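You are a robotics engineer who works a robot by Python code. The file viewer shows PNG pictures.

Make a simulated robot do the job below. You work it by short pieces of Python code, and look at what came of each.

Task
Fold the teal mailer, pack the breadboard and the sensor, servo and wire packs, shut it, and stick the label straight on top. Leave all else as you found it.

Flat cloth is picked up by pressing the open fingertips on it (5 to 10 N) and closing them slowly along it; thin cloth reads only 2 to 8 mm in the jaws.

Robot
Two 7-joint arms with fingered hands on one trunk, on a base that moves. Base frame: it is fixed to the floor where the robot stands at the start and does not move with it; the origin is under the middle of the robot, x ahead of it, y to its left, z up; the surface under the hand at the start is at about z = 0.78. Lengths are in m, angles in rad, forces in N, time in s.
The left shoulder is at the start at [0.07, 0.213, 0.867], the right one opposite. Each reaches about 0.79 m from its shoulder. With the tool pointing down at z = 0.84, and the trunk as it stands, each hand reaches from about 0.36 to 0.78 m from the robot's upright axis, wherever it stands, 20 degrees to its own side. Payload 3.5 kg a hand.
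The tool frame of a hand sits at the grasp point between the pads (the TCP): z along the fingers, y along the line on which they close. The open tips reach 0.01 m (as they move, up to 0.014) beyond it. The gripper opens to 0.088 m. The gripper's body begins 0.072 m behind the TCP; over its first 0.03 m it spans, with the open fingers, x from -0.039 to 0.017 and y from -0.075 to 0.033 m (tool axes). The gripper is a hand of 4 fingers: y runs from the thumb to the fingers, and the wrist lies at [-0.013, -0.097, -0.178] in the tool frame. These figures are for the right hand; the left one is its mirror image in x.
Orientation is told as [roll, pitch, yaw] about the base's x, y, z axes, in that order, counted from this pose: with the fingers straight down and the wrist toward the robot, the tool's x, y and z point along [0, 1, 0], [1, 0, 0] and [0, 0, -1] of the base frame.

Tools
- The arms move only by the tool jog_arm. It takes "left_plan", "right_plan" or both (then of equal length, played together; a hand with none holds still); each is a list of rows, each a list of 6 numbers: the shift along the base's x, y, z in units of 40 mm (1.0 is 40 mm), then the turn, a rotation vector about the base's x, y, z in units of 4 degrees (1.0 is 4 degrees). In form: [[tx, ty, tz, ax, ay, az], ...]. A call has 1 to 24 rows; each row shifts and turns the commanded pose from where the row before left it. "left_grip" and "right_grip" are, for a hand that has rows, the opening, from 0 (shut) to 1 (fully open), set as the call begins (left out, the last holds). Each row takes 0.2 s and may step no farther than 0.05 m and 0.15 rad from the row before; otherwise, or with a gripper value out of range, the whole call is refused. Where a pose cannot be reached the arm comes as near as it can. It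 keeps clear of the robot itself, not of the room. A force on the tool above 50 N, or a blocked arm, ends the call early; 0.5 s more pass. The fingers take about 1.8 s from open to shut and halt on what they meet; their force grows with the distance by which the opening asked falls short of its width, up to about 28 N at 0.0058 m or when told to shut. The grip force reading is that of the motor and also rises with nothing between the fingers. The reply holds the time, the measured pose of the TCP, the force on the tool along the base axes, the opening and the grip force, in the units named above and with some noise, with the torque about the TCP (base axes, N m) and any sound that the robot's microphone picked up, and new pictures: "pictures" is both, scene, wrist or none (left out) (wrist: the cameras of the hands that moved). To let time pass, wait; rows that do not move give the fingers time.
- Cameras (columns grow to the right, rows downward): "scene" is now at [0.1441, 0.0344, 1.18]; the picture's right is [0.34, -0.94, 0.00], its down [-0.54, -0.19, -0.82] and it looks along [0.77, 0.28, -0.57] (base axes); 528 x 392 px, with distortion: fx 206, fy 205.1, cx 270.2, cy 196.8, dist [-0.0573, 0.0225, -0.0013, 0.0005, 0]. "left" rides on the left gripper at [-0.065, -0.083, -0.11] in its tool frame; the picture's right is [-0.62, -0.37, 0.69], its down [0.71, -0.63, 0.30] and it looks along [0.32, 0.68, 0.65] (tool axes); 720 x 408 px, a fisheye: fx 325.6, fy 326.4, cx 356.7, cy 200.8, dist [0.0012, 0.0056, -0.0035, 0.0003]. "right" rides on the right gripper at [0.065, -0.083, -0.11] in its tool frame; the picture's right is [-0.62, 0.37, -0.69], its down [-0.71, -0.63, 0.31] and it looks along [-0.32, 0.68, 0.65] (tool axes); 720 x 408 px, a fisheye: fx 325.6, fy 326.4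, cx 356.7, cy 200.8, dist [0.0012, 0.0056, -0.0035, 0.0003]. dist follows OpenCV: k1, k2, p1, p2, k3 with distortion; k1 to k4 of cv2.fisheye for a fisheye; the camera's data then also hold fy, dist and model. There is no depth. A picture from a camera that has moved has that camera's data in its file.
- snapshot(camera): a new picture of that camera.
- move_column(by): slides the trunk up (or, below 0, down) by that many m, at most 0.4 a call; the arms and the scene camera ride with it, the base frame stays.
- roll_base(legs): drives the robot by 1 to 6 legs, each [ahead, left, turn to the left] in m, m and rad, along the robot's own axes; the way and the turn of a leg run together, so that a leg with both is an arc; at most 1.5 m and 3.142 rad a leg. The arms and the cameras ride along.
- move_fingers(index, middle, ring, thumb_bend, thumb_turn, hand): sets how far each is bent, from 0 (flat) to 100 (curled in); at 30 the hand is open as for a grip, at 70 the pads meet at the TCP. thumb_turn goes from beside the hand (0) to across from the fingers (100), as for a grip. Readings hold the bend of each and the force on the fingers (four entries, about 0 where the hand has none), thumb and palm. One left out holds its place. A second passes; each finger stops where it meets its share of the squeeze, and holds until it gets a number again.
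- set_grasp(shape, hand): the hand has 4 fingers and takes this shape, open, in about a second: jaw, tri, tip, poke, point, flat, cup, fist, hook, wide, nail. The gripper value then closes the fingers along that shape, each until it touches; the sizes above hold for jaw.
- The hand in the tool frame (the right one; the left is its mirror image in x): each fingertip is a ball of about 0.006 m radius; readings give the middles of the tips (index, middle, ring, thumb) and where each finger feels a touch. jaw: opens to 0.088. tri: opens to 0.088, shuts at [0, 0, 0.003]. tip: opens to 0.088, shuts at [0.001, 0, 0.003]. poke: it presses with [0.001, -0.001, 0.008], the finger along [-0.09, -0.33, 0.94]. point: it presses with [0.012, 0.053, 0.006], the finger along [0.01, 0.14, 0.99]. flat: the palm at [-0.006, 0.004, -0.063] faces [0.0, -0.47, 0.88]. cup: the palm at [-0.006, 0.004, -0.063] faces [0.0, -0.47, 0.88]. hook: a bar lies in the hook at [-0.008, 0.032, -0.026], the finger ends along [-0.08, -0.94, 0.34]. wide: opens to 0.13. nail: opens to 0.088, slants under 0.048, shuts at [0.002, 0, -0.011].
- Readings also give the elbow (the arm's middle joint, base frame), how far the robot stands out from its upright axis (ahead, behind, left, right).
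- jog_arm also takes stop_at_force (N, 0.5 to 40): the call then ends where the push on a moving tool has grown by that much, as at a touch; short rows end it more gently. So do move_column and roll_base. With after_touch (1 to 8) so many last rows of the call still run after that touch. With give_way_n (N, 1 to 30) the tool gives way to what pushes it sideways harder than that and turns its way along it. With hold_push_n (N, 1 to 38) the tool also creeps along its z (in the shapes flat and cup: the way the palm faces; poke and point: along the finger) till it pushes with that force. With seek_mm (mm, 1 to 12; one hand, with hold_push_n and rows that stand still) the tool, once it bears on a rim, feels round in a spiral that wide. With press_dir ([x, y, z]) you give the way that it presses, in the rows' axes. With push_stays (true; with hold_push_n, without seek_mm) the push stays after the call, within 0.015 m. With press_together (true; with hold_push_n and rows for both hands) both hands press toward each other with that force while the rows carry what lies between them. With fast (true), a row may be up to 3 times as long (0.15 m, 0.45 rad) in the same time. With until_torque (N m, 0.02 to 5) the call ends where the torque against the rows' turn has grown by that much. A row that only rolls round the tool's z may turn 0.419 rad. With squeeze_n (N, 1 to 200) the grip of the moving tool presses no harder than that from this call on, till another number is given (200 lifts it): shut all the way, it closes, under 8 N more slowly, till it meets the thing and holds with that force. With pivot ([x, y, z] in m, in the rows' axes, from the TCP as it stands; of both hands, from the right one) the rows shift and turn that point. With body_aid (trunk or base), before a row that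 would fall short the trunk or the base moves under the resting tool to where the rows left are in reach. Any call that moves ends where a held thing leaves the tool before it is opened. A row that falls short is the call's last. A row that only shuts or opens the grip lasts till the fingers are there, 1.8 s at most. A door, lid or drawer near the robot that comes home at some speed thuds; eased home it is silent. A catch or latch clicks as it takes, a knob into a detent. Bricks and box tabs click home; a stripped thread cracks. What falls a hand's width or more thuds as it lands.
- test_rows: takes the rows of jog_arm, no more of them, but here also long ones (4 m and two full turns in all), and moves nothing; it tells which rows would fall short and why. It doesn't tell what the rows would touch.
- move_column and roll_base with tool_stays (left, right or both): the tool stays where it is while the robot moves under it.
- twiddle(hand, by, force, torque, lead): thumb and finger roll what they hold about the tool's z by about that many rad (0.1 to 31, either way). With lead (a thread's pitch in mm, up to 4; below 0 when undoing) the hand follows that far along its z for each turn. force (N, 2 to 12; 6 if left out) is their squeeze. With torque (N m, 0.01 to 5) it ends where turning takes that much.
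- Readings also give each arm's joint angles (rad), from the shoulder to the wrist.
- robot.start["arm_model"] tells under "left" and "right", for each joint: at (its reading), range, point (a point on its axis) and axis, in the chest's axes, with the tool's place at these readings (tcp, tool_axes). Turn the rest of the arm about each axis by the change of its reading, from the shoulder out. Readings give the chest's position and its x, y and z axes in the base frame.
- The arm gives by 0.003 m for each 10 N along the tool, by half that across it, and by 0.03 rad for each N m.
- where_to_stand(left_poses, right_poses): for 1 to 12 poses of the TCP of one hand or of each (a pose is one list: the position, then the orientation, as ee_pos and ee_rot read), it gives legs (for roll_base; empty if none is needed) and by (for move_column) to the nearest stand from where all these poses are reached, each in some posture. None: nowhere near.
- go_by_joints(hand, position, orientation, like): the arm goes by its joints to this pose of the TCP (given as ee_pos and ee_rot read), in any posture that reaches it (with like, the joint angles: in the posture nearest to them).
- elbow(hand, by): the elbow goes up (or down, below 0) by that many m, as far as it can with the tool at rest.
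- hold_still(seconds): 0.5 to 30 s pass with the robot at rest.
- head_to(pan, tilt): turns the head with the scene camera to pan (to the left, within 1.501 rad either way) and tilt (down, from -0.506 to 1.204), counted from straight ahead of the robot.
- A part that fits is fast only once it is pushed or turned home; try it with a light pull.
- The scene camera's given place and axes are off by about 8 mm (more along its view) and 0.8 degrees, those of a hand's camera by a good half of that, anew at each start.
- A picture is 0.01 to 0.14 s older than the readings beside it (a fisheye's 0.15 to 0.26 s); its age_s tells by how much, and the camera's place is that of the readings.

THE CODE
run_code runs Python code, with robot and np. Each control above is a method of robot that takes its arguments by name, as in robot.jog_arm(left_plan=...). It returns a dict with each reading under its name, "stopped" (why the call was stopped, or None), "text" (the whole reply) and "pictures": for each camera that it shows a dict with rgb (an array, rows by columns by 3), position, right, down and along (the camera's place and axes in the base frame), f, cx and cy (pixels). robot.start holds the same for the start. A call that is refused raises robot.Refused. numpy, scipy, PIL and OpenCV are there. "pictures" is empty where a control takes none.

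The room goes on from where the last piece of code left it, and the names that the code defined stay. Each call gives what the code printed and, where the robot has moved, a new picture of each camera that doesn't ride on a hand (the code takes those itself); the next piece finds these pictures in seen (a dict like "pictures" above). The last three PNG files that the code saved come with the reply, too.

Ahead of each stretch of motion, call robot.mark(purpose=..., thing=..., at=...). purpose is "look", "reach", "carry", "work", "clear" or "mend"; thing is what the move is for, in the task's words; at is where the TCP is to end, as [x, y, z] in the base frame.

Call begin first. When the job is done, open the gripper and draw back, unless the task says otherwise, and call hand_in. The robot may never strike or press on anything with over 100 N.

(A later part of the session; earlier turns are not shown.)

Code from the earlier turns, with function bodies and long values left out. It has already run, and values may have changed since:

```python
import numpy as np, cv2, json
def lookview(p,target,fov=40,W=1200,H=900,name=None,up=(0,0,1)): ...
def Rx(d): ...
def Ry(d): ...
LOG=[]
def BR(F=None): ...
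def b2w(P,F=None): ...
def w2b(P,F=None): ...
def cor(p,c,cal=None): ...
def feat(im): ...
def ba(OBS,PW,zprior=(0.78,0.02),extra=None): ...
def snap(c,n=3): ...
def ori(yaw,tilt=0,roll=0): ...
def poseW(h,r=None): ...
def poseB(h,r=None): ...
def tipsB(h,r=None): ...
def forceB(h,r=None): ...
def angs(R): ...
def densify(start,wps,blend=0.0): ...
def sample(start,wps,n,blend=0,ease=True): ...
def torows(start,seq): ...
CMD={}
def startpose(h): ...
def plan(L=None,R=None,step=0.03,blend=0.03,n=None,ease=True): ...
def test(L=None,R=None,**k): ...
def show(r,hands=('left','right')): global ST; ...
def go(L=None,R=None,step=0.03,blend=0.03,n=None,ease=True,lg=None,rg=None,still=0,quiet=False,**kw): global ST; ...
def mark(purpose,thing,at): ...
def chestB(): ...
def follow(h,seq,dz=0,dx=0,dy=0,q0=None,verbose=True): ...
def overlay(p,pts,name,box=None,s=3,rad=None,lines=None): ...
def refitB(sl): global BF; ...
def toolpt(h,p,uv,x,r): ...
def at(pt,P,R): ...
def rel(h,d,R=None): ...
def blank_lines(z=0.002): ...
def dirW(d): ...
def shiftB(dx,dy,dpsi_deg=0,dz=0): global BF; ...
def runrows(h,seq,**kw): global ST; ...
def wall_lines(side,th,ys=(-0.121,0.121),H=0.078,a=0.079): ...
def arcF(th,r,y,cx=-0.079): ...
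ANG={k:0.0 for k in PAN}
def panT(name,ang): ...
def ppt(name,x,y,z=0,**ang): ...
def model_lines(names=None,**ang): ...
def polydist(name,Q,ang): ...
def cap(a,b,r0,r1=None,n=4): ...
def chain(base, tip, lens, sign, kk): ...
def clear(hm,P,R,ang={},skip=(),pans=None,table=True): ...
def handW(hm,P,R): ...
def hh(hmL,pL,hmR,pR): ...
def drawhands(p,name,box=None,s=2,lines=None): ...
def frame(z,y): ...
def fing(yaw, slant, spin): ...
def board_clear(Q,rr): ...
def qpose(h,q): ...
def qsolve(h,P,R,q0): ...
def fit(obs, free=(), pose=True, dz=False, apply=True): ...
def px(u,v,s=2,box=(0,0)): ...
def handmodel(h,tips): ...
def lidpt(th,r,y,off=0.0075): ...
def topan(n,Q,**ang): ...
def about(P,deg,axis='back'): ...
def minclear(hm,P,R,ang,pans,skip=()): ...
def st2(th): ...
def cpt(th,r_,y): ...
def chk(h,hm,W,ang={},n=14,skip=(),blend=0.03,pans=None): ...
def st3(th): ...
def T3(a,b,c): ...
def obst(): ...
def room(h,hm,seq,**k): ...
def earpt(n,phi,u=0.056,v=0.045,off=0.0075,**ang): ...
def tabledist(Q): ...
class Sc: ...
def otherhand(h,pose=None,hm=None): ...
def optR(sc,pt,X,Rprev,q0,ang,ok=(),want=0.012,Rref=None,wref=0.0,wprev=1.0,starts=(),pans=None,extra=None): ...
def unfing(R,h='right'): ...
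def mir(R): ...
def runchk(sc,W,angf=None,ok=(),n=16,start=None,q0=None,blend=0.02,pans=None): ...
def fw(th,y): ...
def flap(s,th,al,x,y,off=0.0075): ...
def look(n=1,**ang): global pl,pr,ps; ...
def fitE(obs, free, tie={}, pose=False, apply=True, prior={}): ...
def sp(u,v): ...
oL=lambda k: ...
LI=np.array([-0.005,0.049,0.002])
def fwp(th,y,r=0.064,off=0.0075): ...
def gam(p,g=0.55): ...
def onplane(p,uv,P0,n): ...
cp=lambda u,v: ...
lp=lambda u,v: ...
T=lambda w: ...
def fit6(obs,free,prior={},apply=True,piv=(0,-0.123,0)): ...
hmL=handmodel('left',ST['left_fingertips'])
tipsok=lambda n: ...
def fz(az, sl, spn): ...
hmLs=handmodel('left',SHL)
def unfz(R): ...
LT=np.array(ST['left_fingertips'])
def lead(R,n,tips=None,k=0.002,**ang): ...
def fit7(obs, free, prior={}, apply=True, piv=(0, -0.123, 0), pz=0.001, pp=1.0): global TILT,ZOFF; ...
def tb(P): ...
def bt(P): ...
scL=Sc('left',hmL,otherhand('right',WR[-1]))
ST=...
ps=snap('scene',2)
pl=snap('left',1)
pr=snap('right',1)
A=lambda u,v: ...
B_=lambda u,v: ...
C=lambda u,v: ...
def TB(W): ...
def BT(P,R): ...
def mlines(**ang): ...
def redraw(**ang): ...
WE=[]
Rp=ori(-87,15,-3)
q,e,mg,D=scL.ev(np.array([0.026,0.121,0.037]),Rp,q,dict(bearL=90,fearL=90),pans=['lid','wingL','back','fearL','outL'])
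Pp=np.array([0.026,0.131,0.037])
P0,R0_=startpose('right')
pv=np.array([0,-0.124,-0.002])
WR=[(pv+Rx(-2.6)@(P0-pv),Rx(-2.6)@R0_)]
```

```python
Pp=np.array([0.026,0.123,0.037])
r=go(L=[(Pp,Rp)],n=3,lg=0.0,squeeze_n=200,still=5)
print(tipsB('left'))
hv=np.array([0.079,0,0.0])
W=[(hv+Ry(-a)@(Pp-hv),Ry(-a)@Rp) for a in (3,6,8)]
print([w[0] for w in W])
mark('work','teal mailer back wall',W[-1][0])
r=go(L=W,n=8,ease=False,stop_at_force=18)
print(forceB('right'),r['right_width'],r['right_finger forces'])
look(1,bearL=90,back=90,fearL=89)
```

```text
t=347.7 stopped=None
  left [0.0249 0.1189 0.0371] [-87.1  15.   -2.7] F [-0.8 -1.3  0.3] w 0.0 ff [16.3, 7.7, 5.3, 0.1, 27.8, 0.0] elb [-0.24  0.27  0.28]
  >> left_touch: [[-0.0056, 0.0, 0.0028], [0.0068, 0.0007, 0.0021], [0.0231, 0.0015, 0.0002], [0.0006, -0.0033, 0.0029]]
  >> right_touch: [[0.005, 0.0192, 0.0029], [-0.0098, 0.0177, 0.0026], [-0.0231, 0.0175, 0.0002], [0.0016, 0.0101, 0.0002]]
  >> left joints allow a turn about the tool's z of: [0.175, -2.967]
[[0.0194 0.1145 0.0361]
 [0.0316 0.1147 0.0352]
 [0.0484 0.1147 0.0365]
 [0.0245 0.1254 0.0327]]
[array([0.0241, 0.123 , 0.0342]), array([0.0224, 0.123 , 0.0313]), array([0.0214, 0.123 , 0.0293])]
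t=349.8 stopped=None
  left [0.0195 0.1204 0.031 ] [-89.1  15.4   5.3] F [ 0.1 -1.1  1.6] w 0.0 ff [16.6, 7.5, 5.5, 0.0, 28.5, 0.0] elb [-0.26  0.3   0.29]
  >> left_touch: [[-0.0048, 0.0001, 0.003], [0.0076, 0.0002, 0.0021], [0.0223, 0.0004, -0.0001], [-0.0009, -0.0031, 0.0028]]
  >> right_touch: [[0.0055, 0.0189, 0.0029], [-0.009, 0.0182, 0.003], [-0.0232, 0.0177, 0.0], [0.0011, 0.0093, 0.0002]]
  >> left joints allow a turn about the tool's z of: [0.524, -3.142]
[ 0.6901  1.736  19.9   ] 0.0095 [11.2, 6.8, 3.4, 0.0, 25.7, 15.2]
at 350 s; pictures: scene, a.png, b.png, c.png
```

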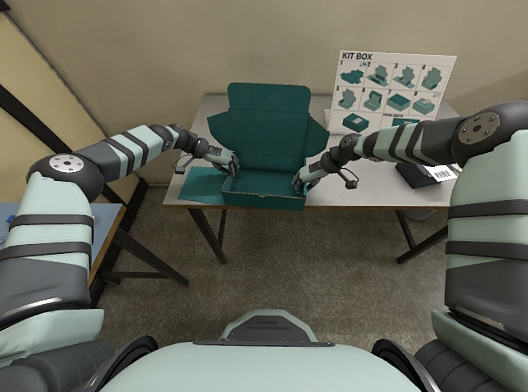

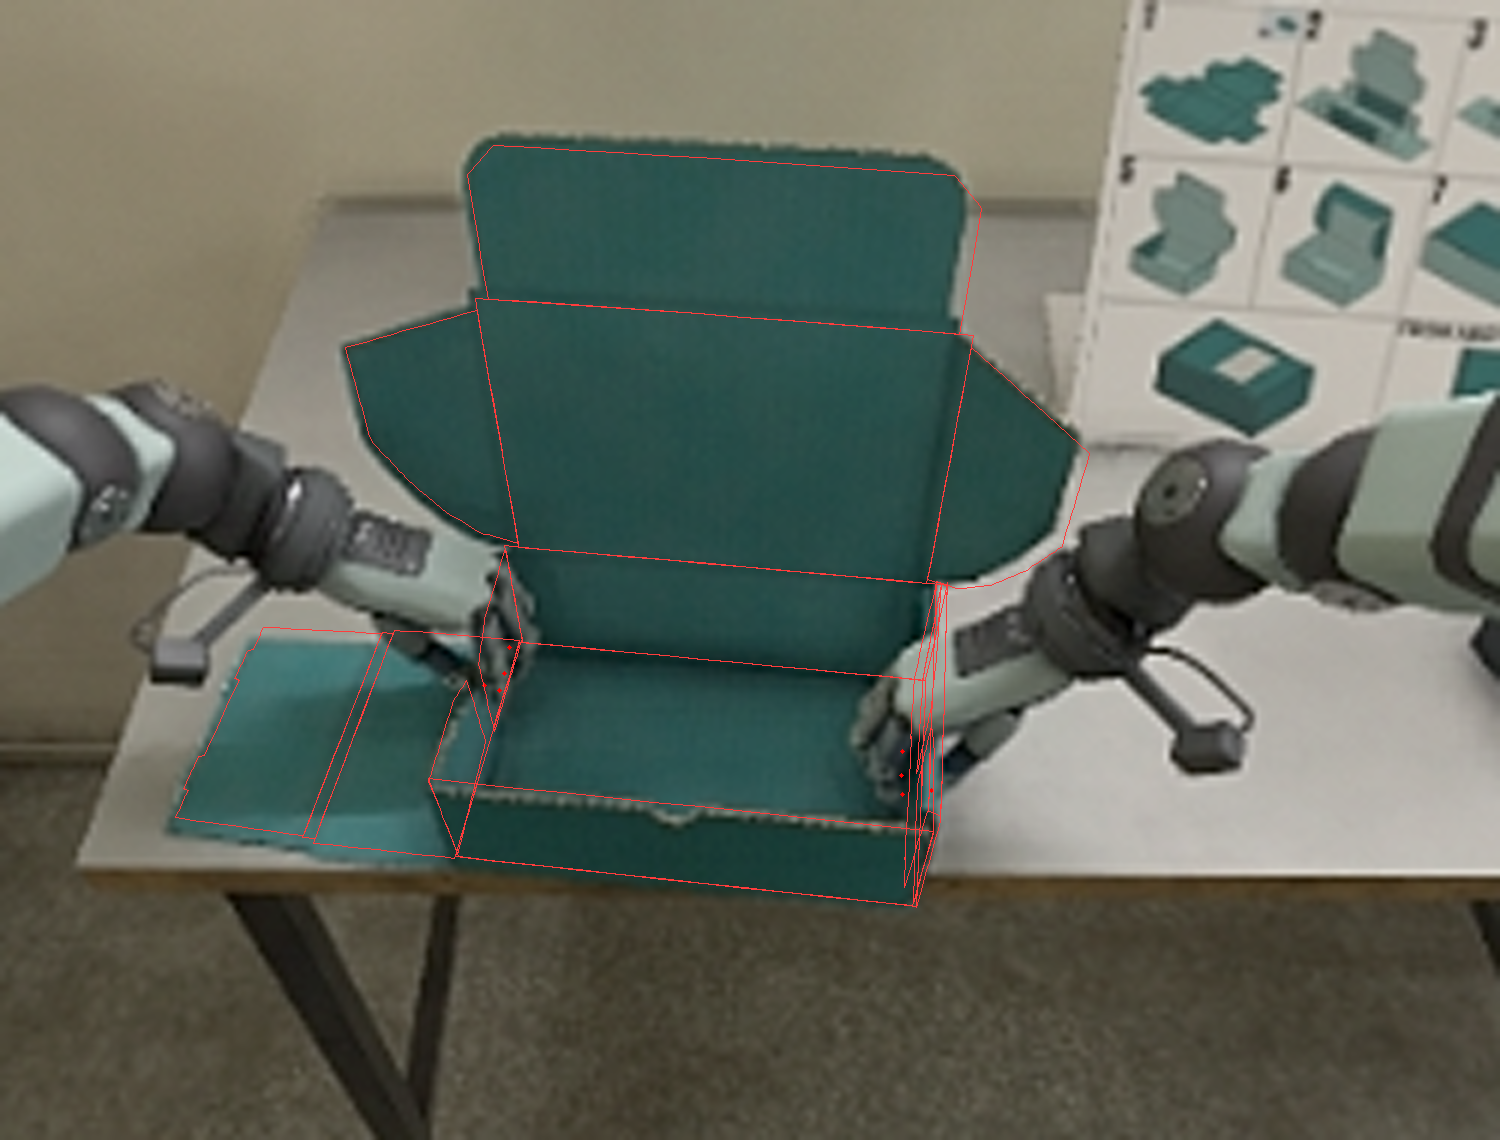

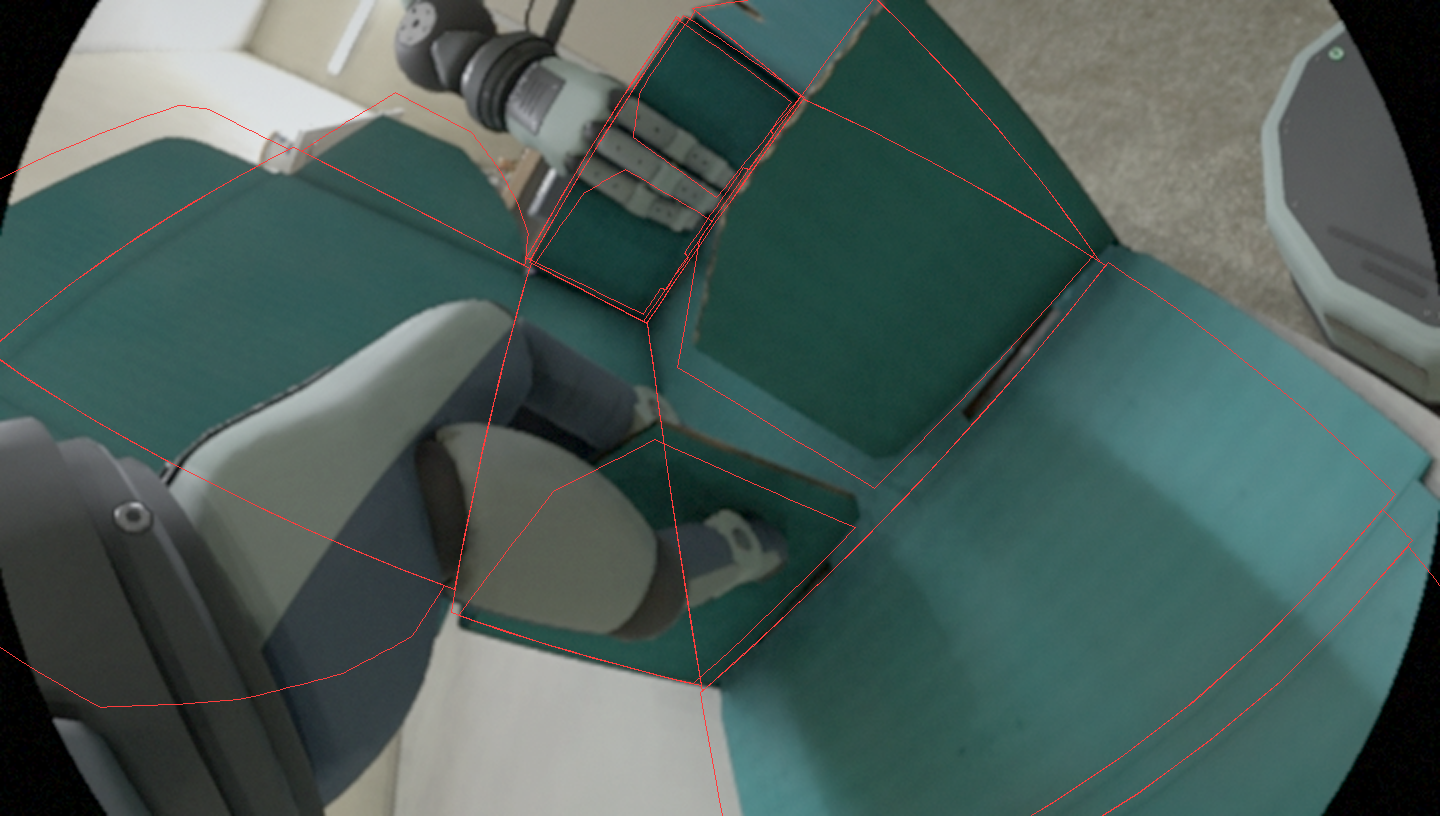

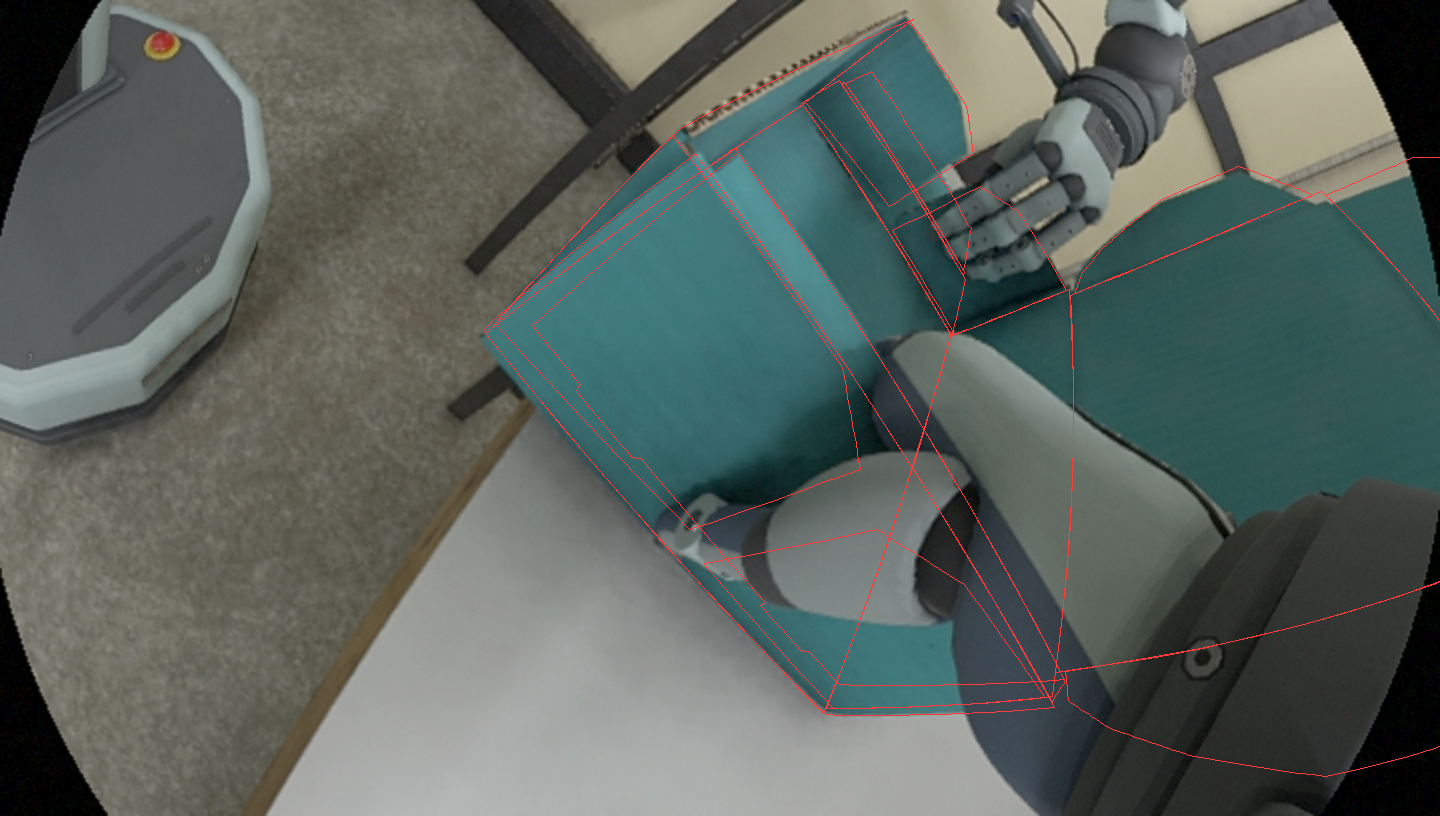

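```python
std=set(LOG[-1].keys())
for L_ in LOG:
    ex=[l for l in L_['text'].split('\n') if any(w in l.lower() for w in ('click','sound','heard','thud','snap'))]
    if ex: print(L_['time_s'],ex)
print(sorted(std))
pl=snap('left',4)
print(robot.snapshot(camera='left')['text'][:600])
v=lookview(gam(pl,0.45),b2w([0.0,-0.116,0.03]),fov=40,W=1400,H=1000,name='a.png')
overlay(v,[],'b.png',s=1,lines=mlines(back=88))
```

```text
['chest axes', 'chest position', 'head pan, tilt', "left joints allow a turn about the tool's z of", 'left_bend', 'left_contact_force', 'left_ee_pos', 'left_ee_rot', 'left_elbow', 'left_finger forces', 'left_finger_force', 'left_fingertips', 'left_joint angles', 'left_moment', 'left_shape', 'left_touch', 'left_width', 'right_bend', 'right_contact_force', 'right_ee_pos', 'right_ee_rot', 'right_elbow', 'right_finger forces', 'right_finger_force', 'right_fingertips', 'right_joint angles', 'right_moment', 'right_shape', 'right_touch', 'right_width', 'robot x, y, heading', 'stands out', 'stopped', 'text', 'time_s', 'trunk travel left (down, up)']
taken
at 350 s; pictures: a.png, b.png
```

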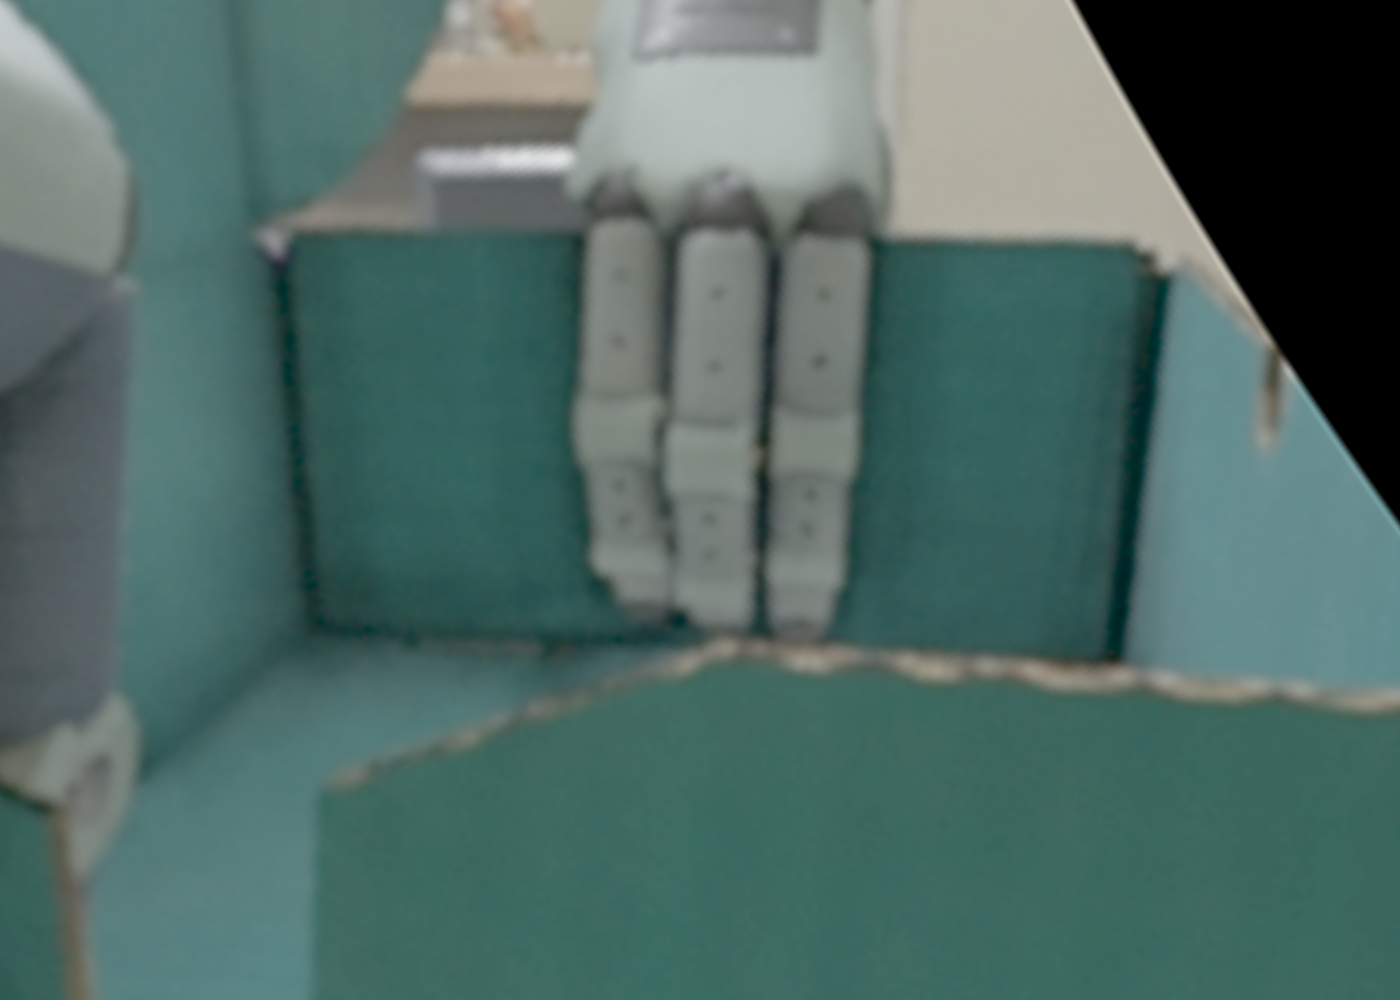

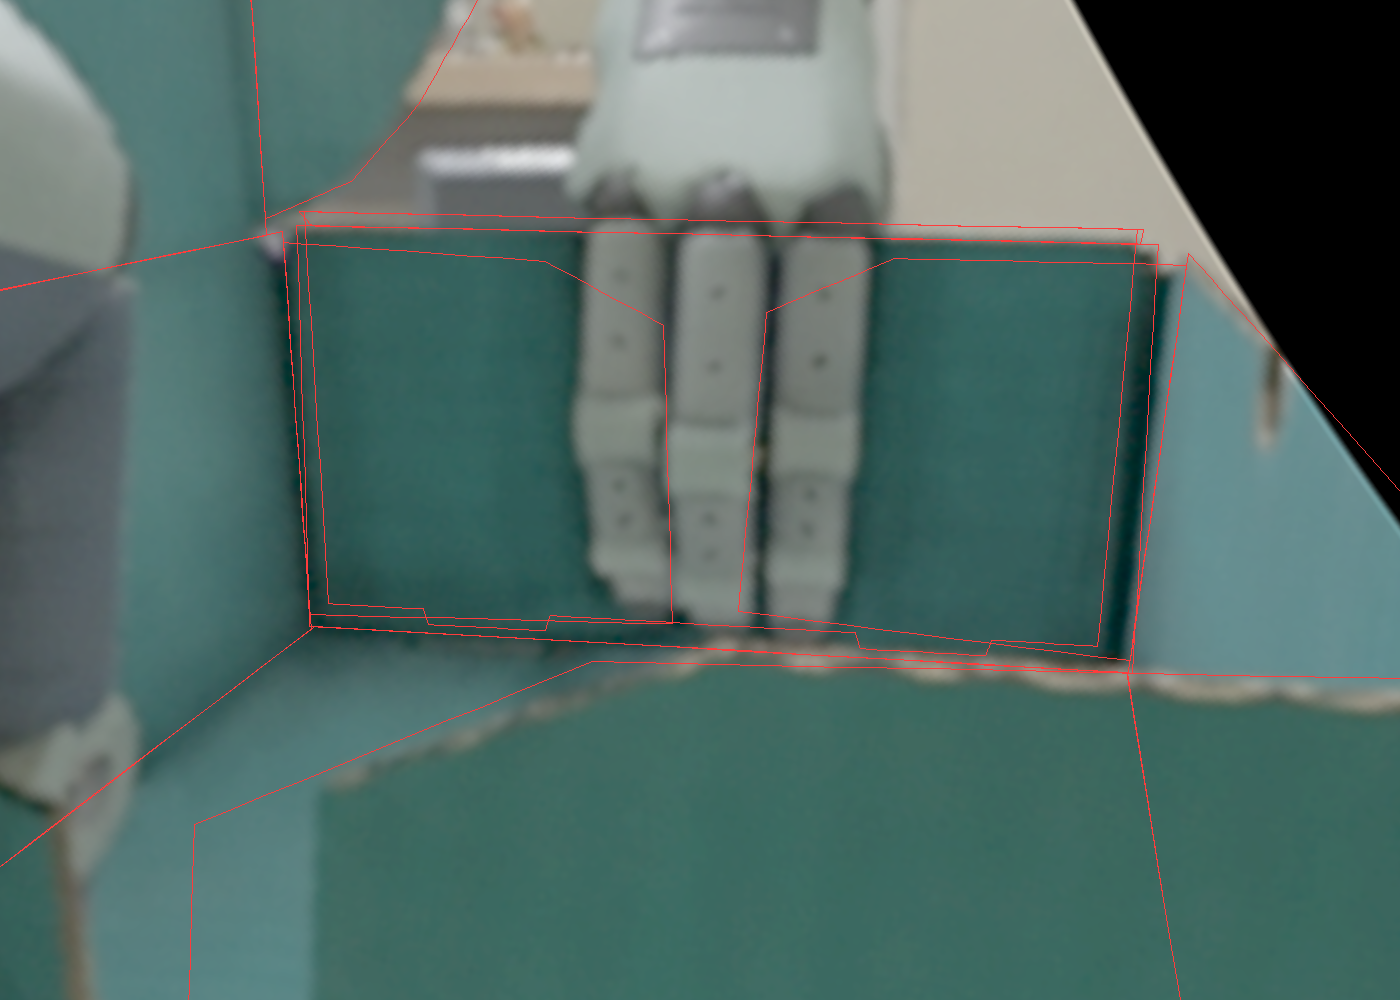

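```python
pr=snap('right',4); ps=snap('scene',3)
v=lookview(gam(pr,0.6),b2w([-0.06,-0.12,0.078]),fov=40,W=1300,H=1000,name='a.png')
overlay(gam(ps,0.7),[],'b.png',box=(160,65,345,220),s=8)
overlay(gam(pl,0.5),[],'c.png',box=(100,0,620,408),s=3)
for L_ in LOG[-9:]: print(L_['time_s'],w2b(L_['right_ee_pos']),np.array(L_['right_contact_force'])@BR(),L_['right_finger forces'],L_['right_fingertips'][0],L_['right_fingertips'][3])
```

```text
323.9 [-0.0125 -0.1416  0.0131] [-1.3364 -6.7959 21.5   ] [10.1, 5.4, 0.9, 0.0, 21.9, 27.7] [0.0045, 0.024, 0.0026] [0.0012, 0.0045, -0.0013]
326.4 [-0.0113 -0.1343  0.0161] [-1.041  -5.9225 21.7   ] [10.2, 5.8, 2.6, 0.0, 27.8, 15.5] [0.0042, 0.0218, 0.0029] [0.0015, 0.0062, 0.0008]
328.1 [-0.0112 -0.1331  0.0176] [-0.3187 -3.8882 20.8   ] [11.2, 6.2, 2.6, 0.1, 27.0, 15.0] [0.0042, 0.0218, 0.0029] [0.0015, 0.0062, 0.0008]
331.1 [-0.0111 -0.1328  0.0175] [-1.1171 -2.8969 22.1   ] [11.5, 6.3, 2.6, 0.1, 26.8, 15.2] [0.0042, 0.0218, 0.0029] [0.0015, 0.0062, 0.0008]
340.6 [-0.0125 -0.134   0.0165] [-0.2788 -2.585  20.7   ] [11.7, 6.8, 2.8, 0.0, 26.2, 14.8] [0.0042, 0.0218, 0.0029] [0.0015, 0.0062, 0.0008]
341.7 [-0.0125 -0.1337  0.0165] [ 0.0731 -2.1201 20.1   ] [11.6, 7.0, 3.0, 0.0, 25.9, 14.7] [0.0042, 0.0218, 0.0029] [0.0015, 0.0062, 0.0008]
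345.0 [-0.012 -0.132  0.016] [-0.1345  0.618  19.1   ] [12.0, 7.0, 3.2, 0.0, 25.3, 14.6] [0.0042, 0.0218, 0.0029] [0.0015, 0.0062, 0.0008]
347.7 [-0.012  -0.1321  0.0159] [ 0.6394  0.3334 19.1   ] [12.1, 7.3, 3.3, 0.1, 25.0, 14.8] [0.0042, 0.0218, 0.0029] [0.0006, 0.006, 0.0]
349.8 [-0.0124 -0.1328  0.0169] [ 0.6901  1.736  19.9   ] [11.2, 6.8, 3.4, 0.0, 25.7, 15.2] [0.0042, 0.0218, 0.0029] [0.0017, 0.006, 0.0018]
at 350 s; pictures: a.png, b.png, c.png
```

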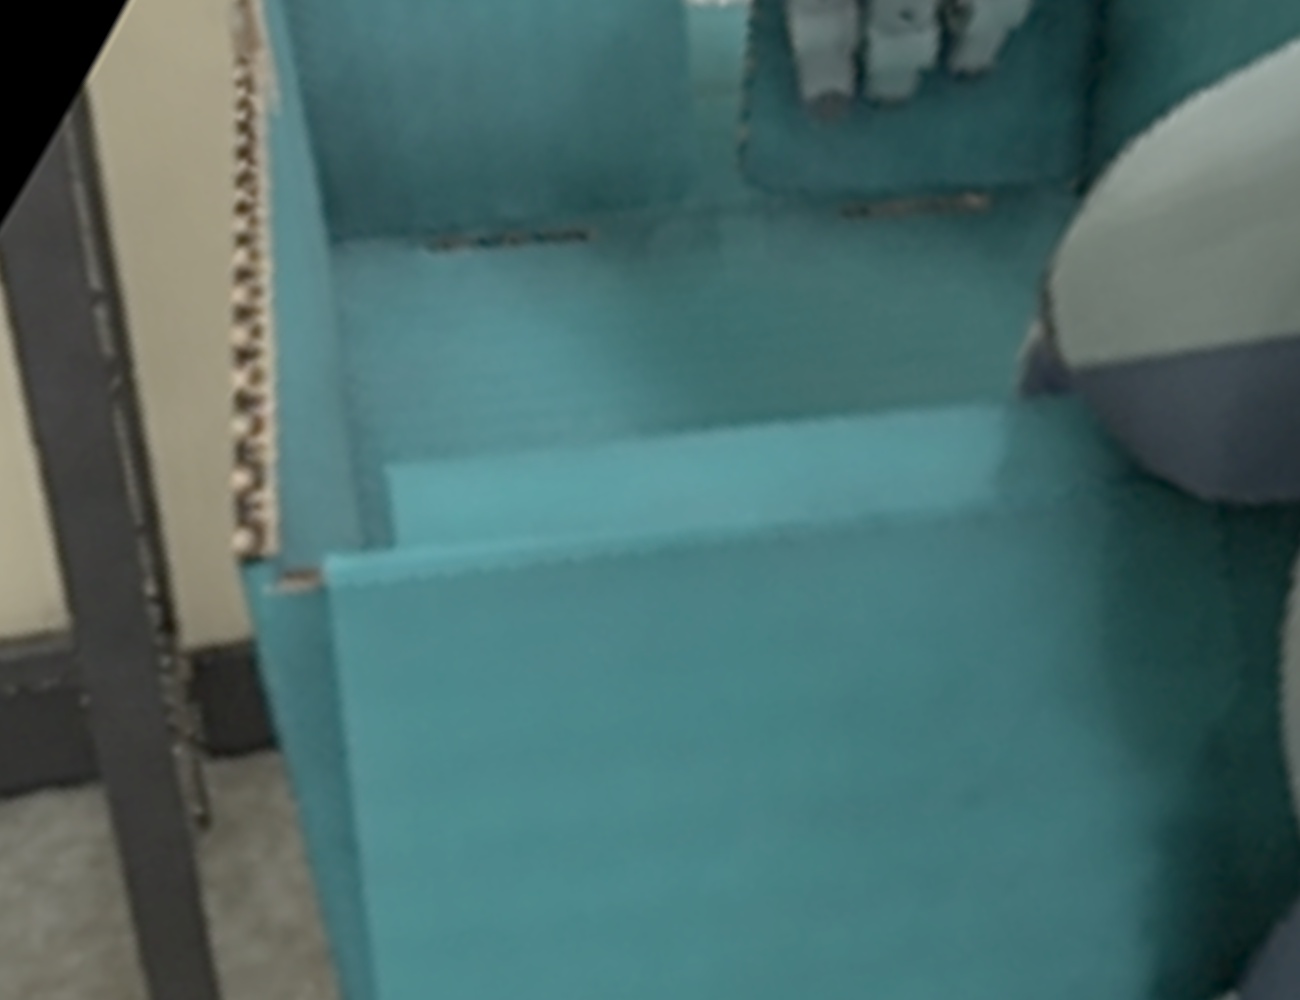

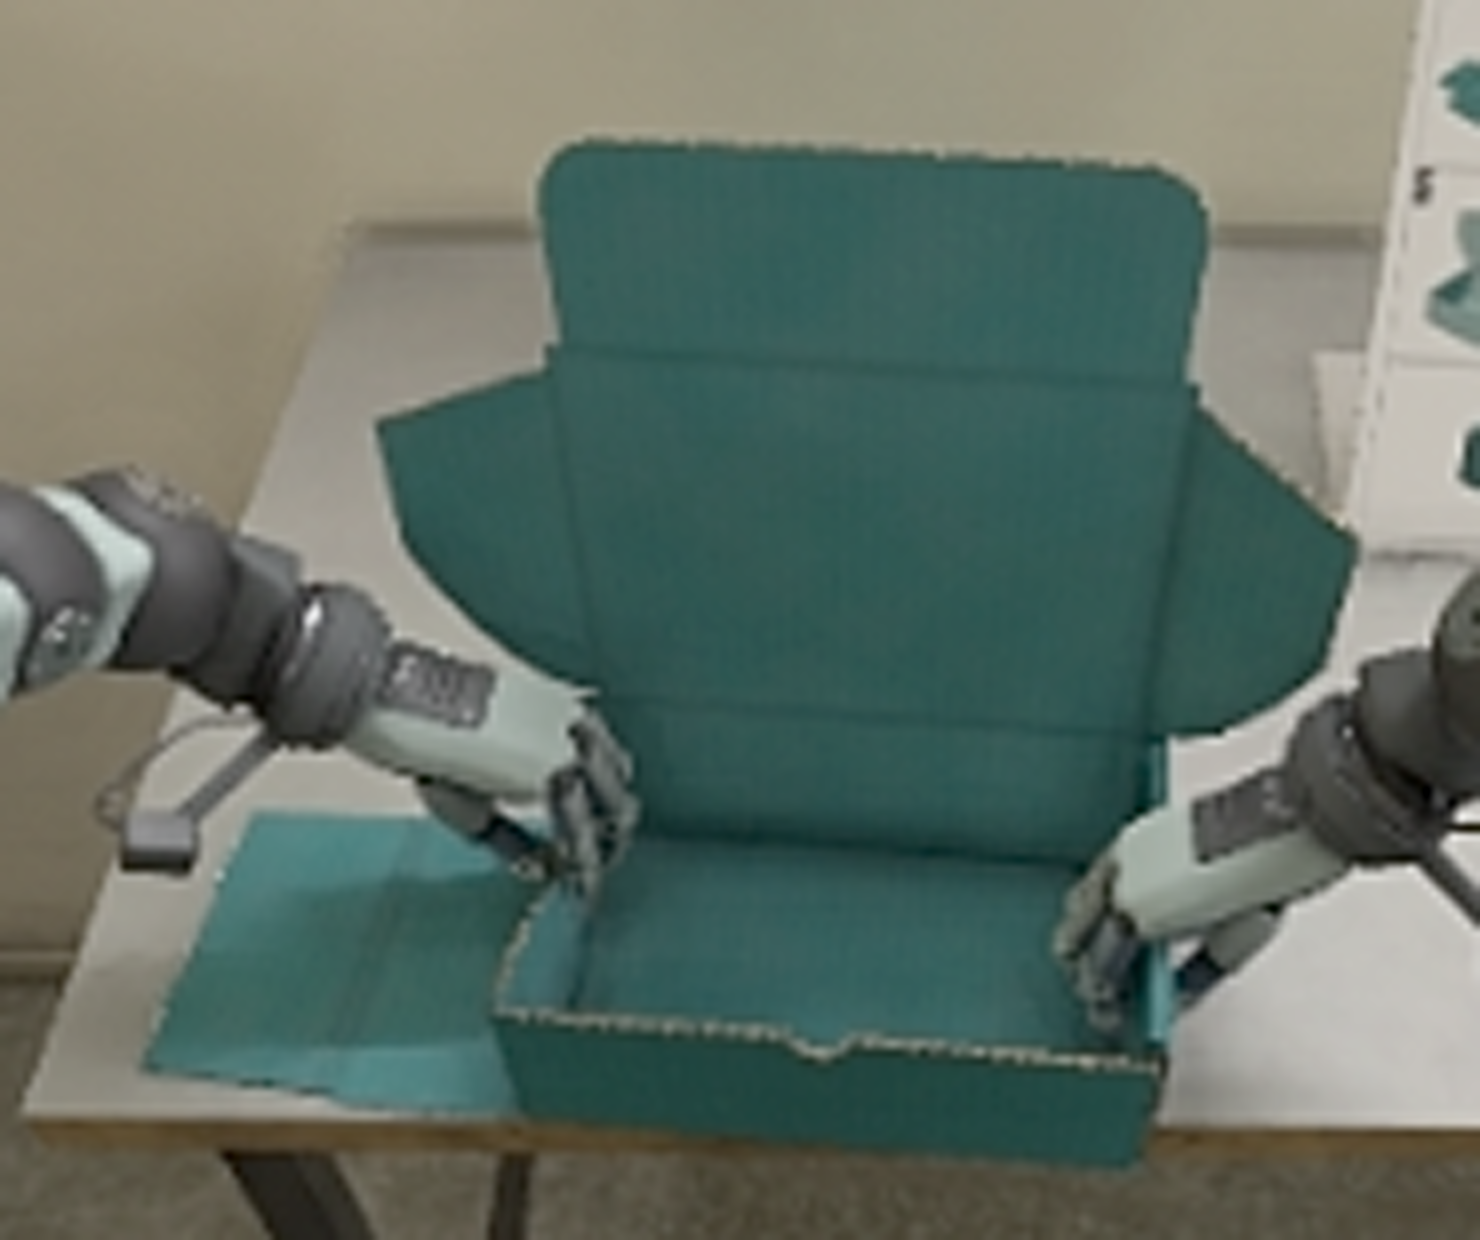

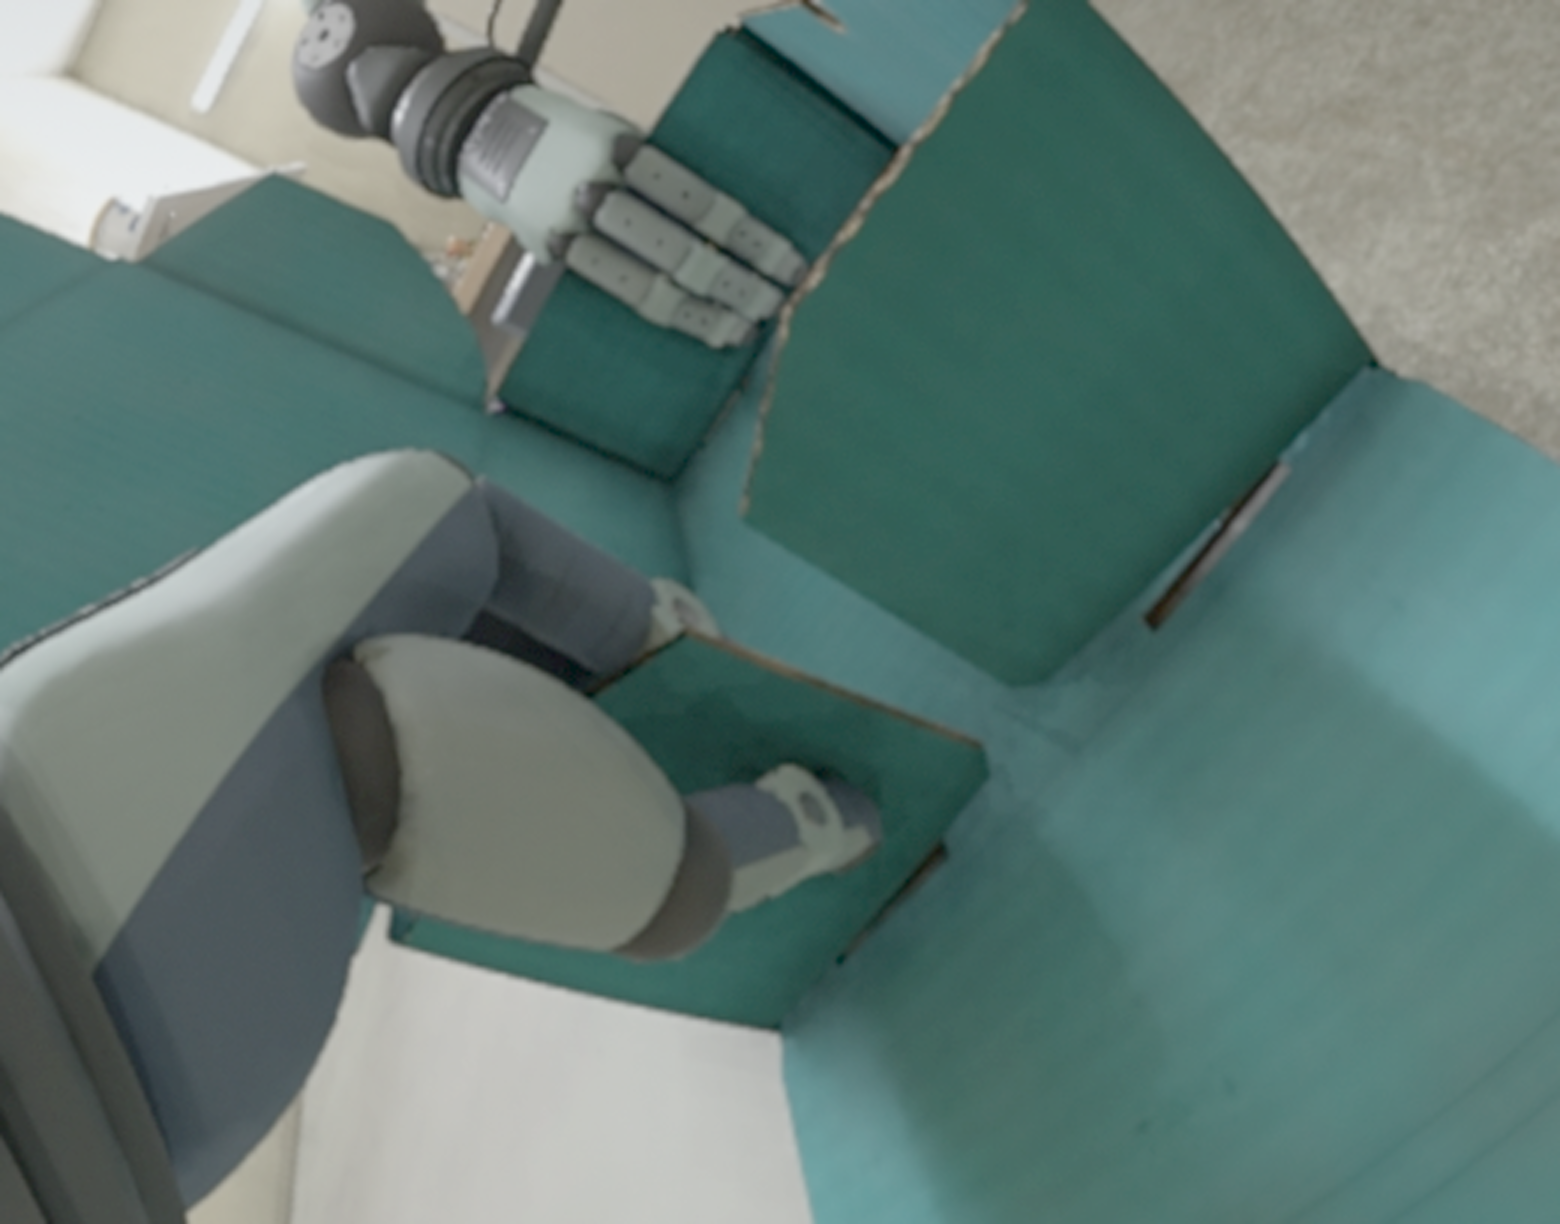

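```python
A=lambda u,v:px(u,v,8,(160,65)); B_=lambda u,v:px(u,v,3,(100,0))
print(ST['left_moment'],np.array(ST['left_moment'])@BR())
def onB(p,uv,z=0): return onplane(p,uv,[0,0,z],np.array([0,0,1.])).ravel()
for nm,uv in dict(frontcorner=(1376,366),backcorner=(781,1029),slot_a_in=(1142,620),slot_a_out=(1156,632),slot_b_in=(1280,462),slot_b_out=(1291,470),slot2_a_out=(947,853),slot2_b_out=(843,964),crease=(1078,748),crease2=(1210,597),rslot1=(708,440),rslot2=(742,388),rcorner=(674,483)).items():
    print(nm,onB(pl,B_(*uv)))
v=lookview(gam(pl,0.5),b2w([-0.03,0.12,0.0]),fov=50,W=1300,H=900,name='a.png')
v2=lookview(gam(pl,0.35),b2w([0.04,-0.116,0.0]),fov=16,W=1200,H=700,name='b.png')
```

```text
[0.15, 0.14, -0.1] [ 0.1641  0.1231 -0.1   ]
frontcorner [-0.0844  0.1232 -0.    ]
backcorner [0.07   0.1266 0.    ]
slot_a_in [-0.0318  0.119   0.    ]
slot_a_out [-0.0324  0.123   0.    ]
slot_b_in [-0.064   0.1198  0.    ]
slot_b_out [-0.0641  0.1226  0.    ]
slot2_a_out [0.0188 0.1229 0.    ]
slot2_b_out [0.0493 0.1249 0.    ]
crease [-0.0115  0.1275  0.    ]
crease2 [-0.0421  0.1266  0.    ]
rslot1 [ 0.0527 -0.1131  0.    ]
rslot2 [ 0.0286 -0.1142  0.    ]
rcorner [ 0.0769 -0.119   0.    ]
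at 350 s; pictures: a.png, b.png
```

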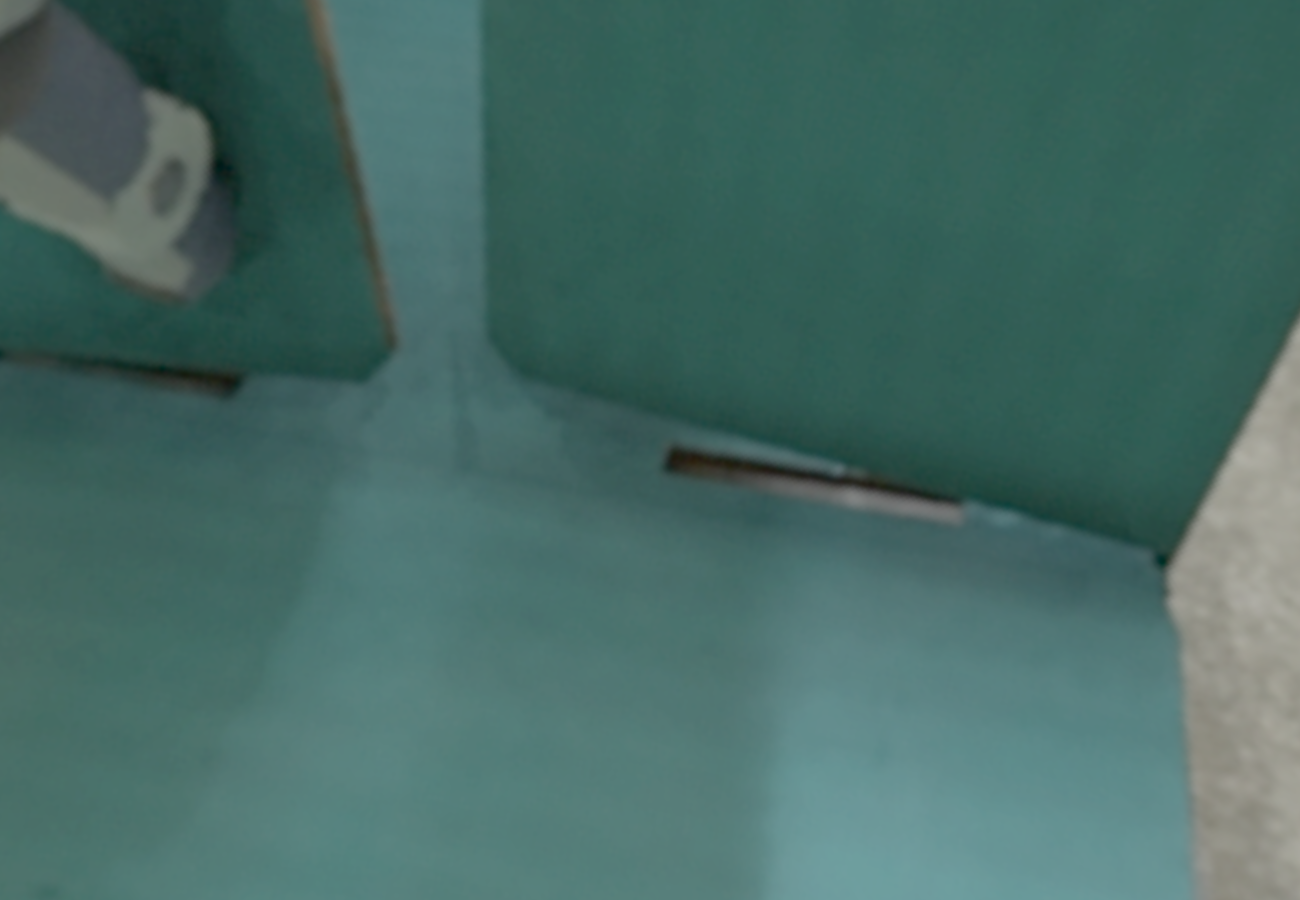

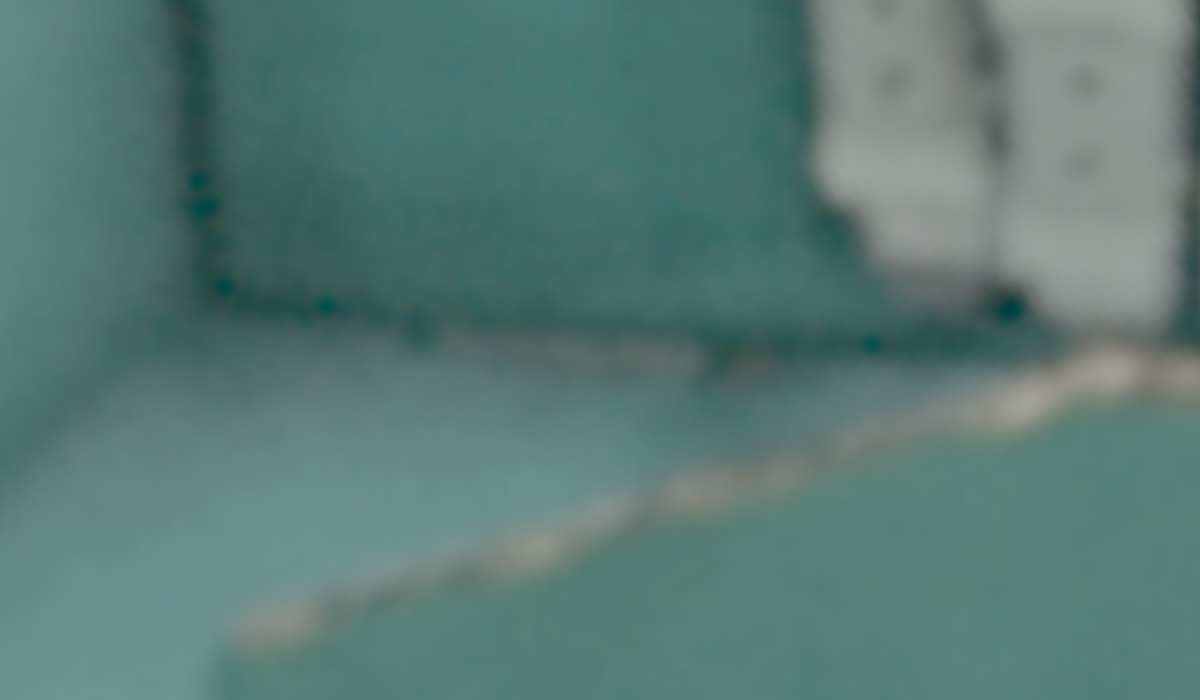

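```python
mark('work','teal mailer right wall tabs',poseB('right')[0])
r=robot.jog_arm(right_plan=[[0.]*6]*12,right_grip=0.0,squeeze_n=2,hold_push_n=5,press_dir=[0,0,-1],push_stays=True); CMD.pop('right',None); show(r)
print(r['right_bend'],r['right_fingertips'],r['right_finger_force'])
pl=snap('left',3); pr=snap('right',2)
v2=lookview(gam(pl,0.35),b2w([0.04,-0.116,0.0]),fov=16,W=1200,H=700,name='b.png')
v=lookview(gam(pr,0.6),b2w([-0.06,-0.12,0.078]),fov=40,W=1300,H=1000,name='a.png')
```

```text
t=352.6 stopped=None
  left [0.0198 0.1201 0.0306] [-89.1  15.4   5.3] F [-0.5 -1.2  1.1] w 0.0 ff [16.5, 8.1, 6.6, 0.1, 29.0, 0.0] elb [-0.26  0.3   0.29]
  right [-0.0119 -0.1335  0.0174] [93.9 -1.6  0.2] F [-0.6  2.5  5.3] w 0.0103 ff [0.1, 1.1, 0.8, 0.0, 0.9, 6.4] elb [-0.2  -0.32  0.39]
  >> left_touch: [[-0.0051, 0.0002, 0.0028], [0.0061, 0.0003, 0.0023], [0.0231, 0.0013, -0.001], [-0.0006, -0.0029, 0.0029]]
  >> right_touch: [-, [-0.0083, 0.0186, 0.0046], [-0.0222, 0.0175, 0.0011], [0.0003, 0.0107, 0.001]]
  >> right joints allow a turn about the tool's z of: [3.142, -2.793]
[53.0, 54.0, 55.0, 33.0, 100.0] [[0.0044, 0.0252, 0.0032], [-0.0092, 0.023, 0.0044], [-0.0227, 0.0228, 0.0004], [0.0009, 0.0033, 0.0023]] 2.4
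at 353 s; pictures: scene, b.png, a.png
```

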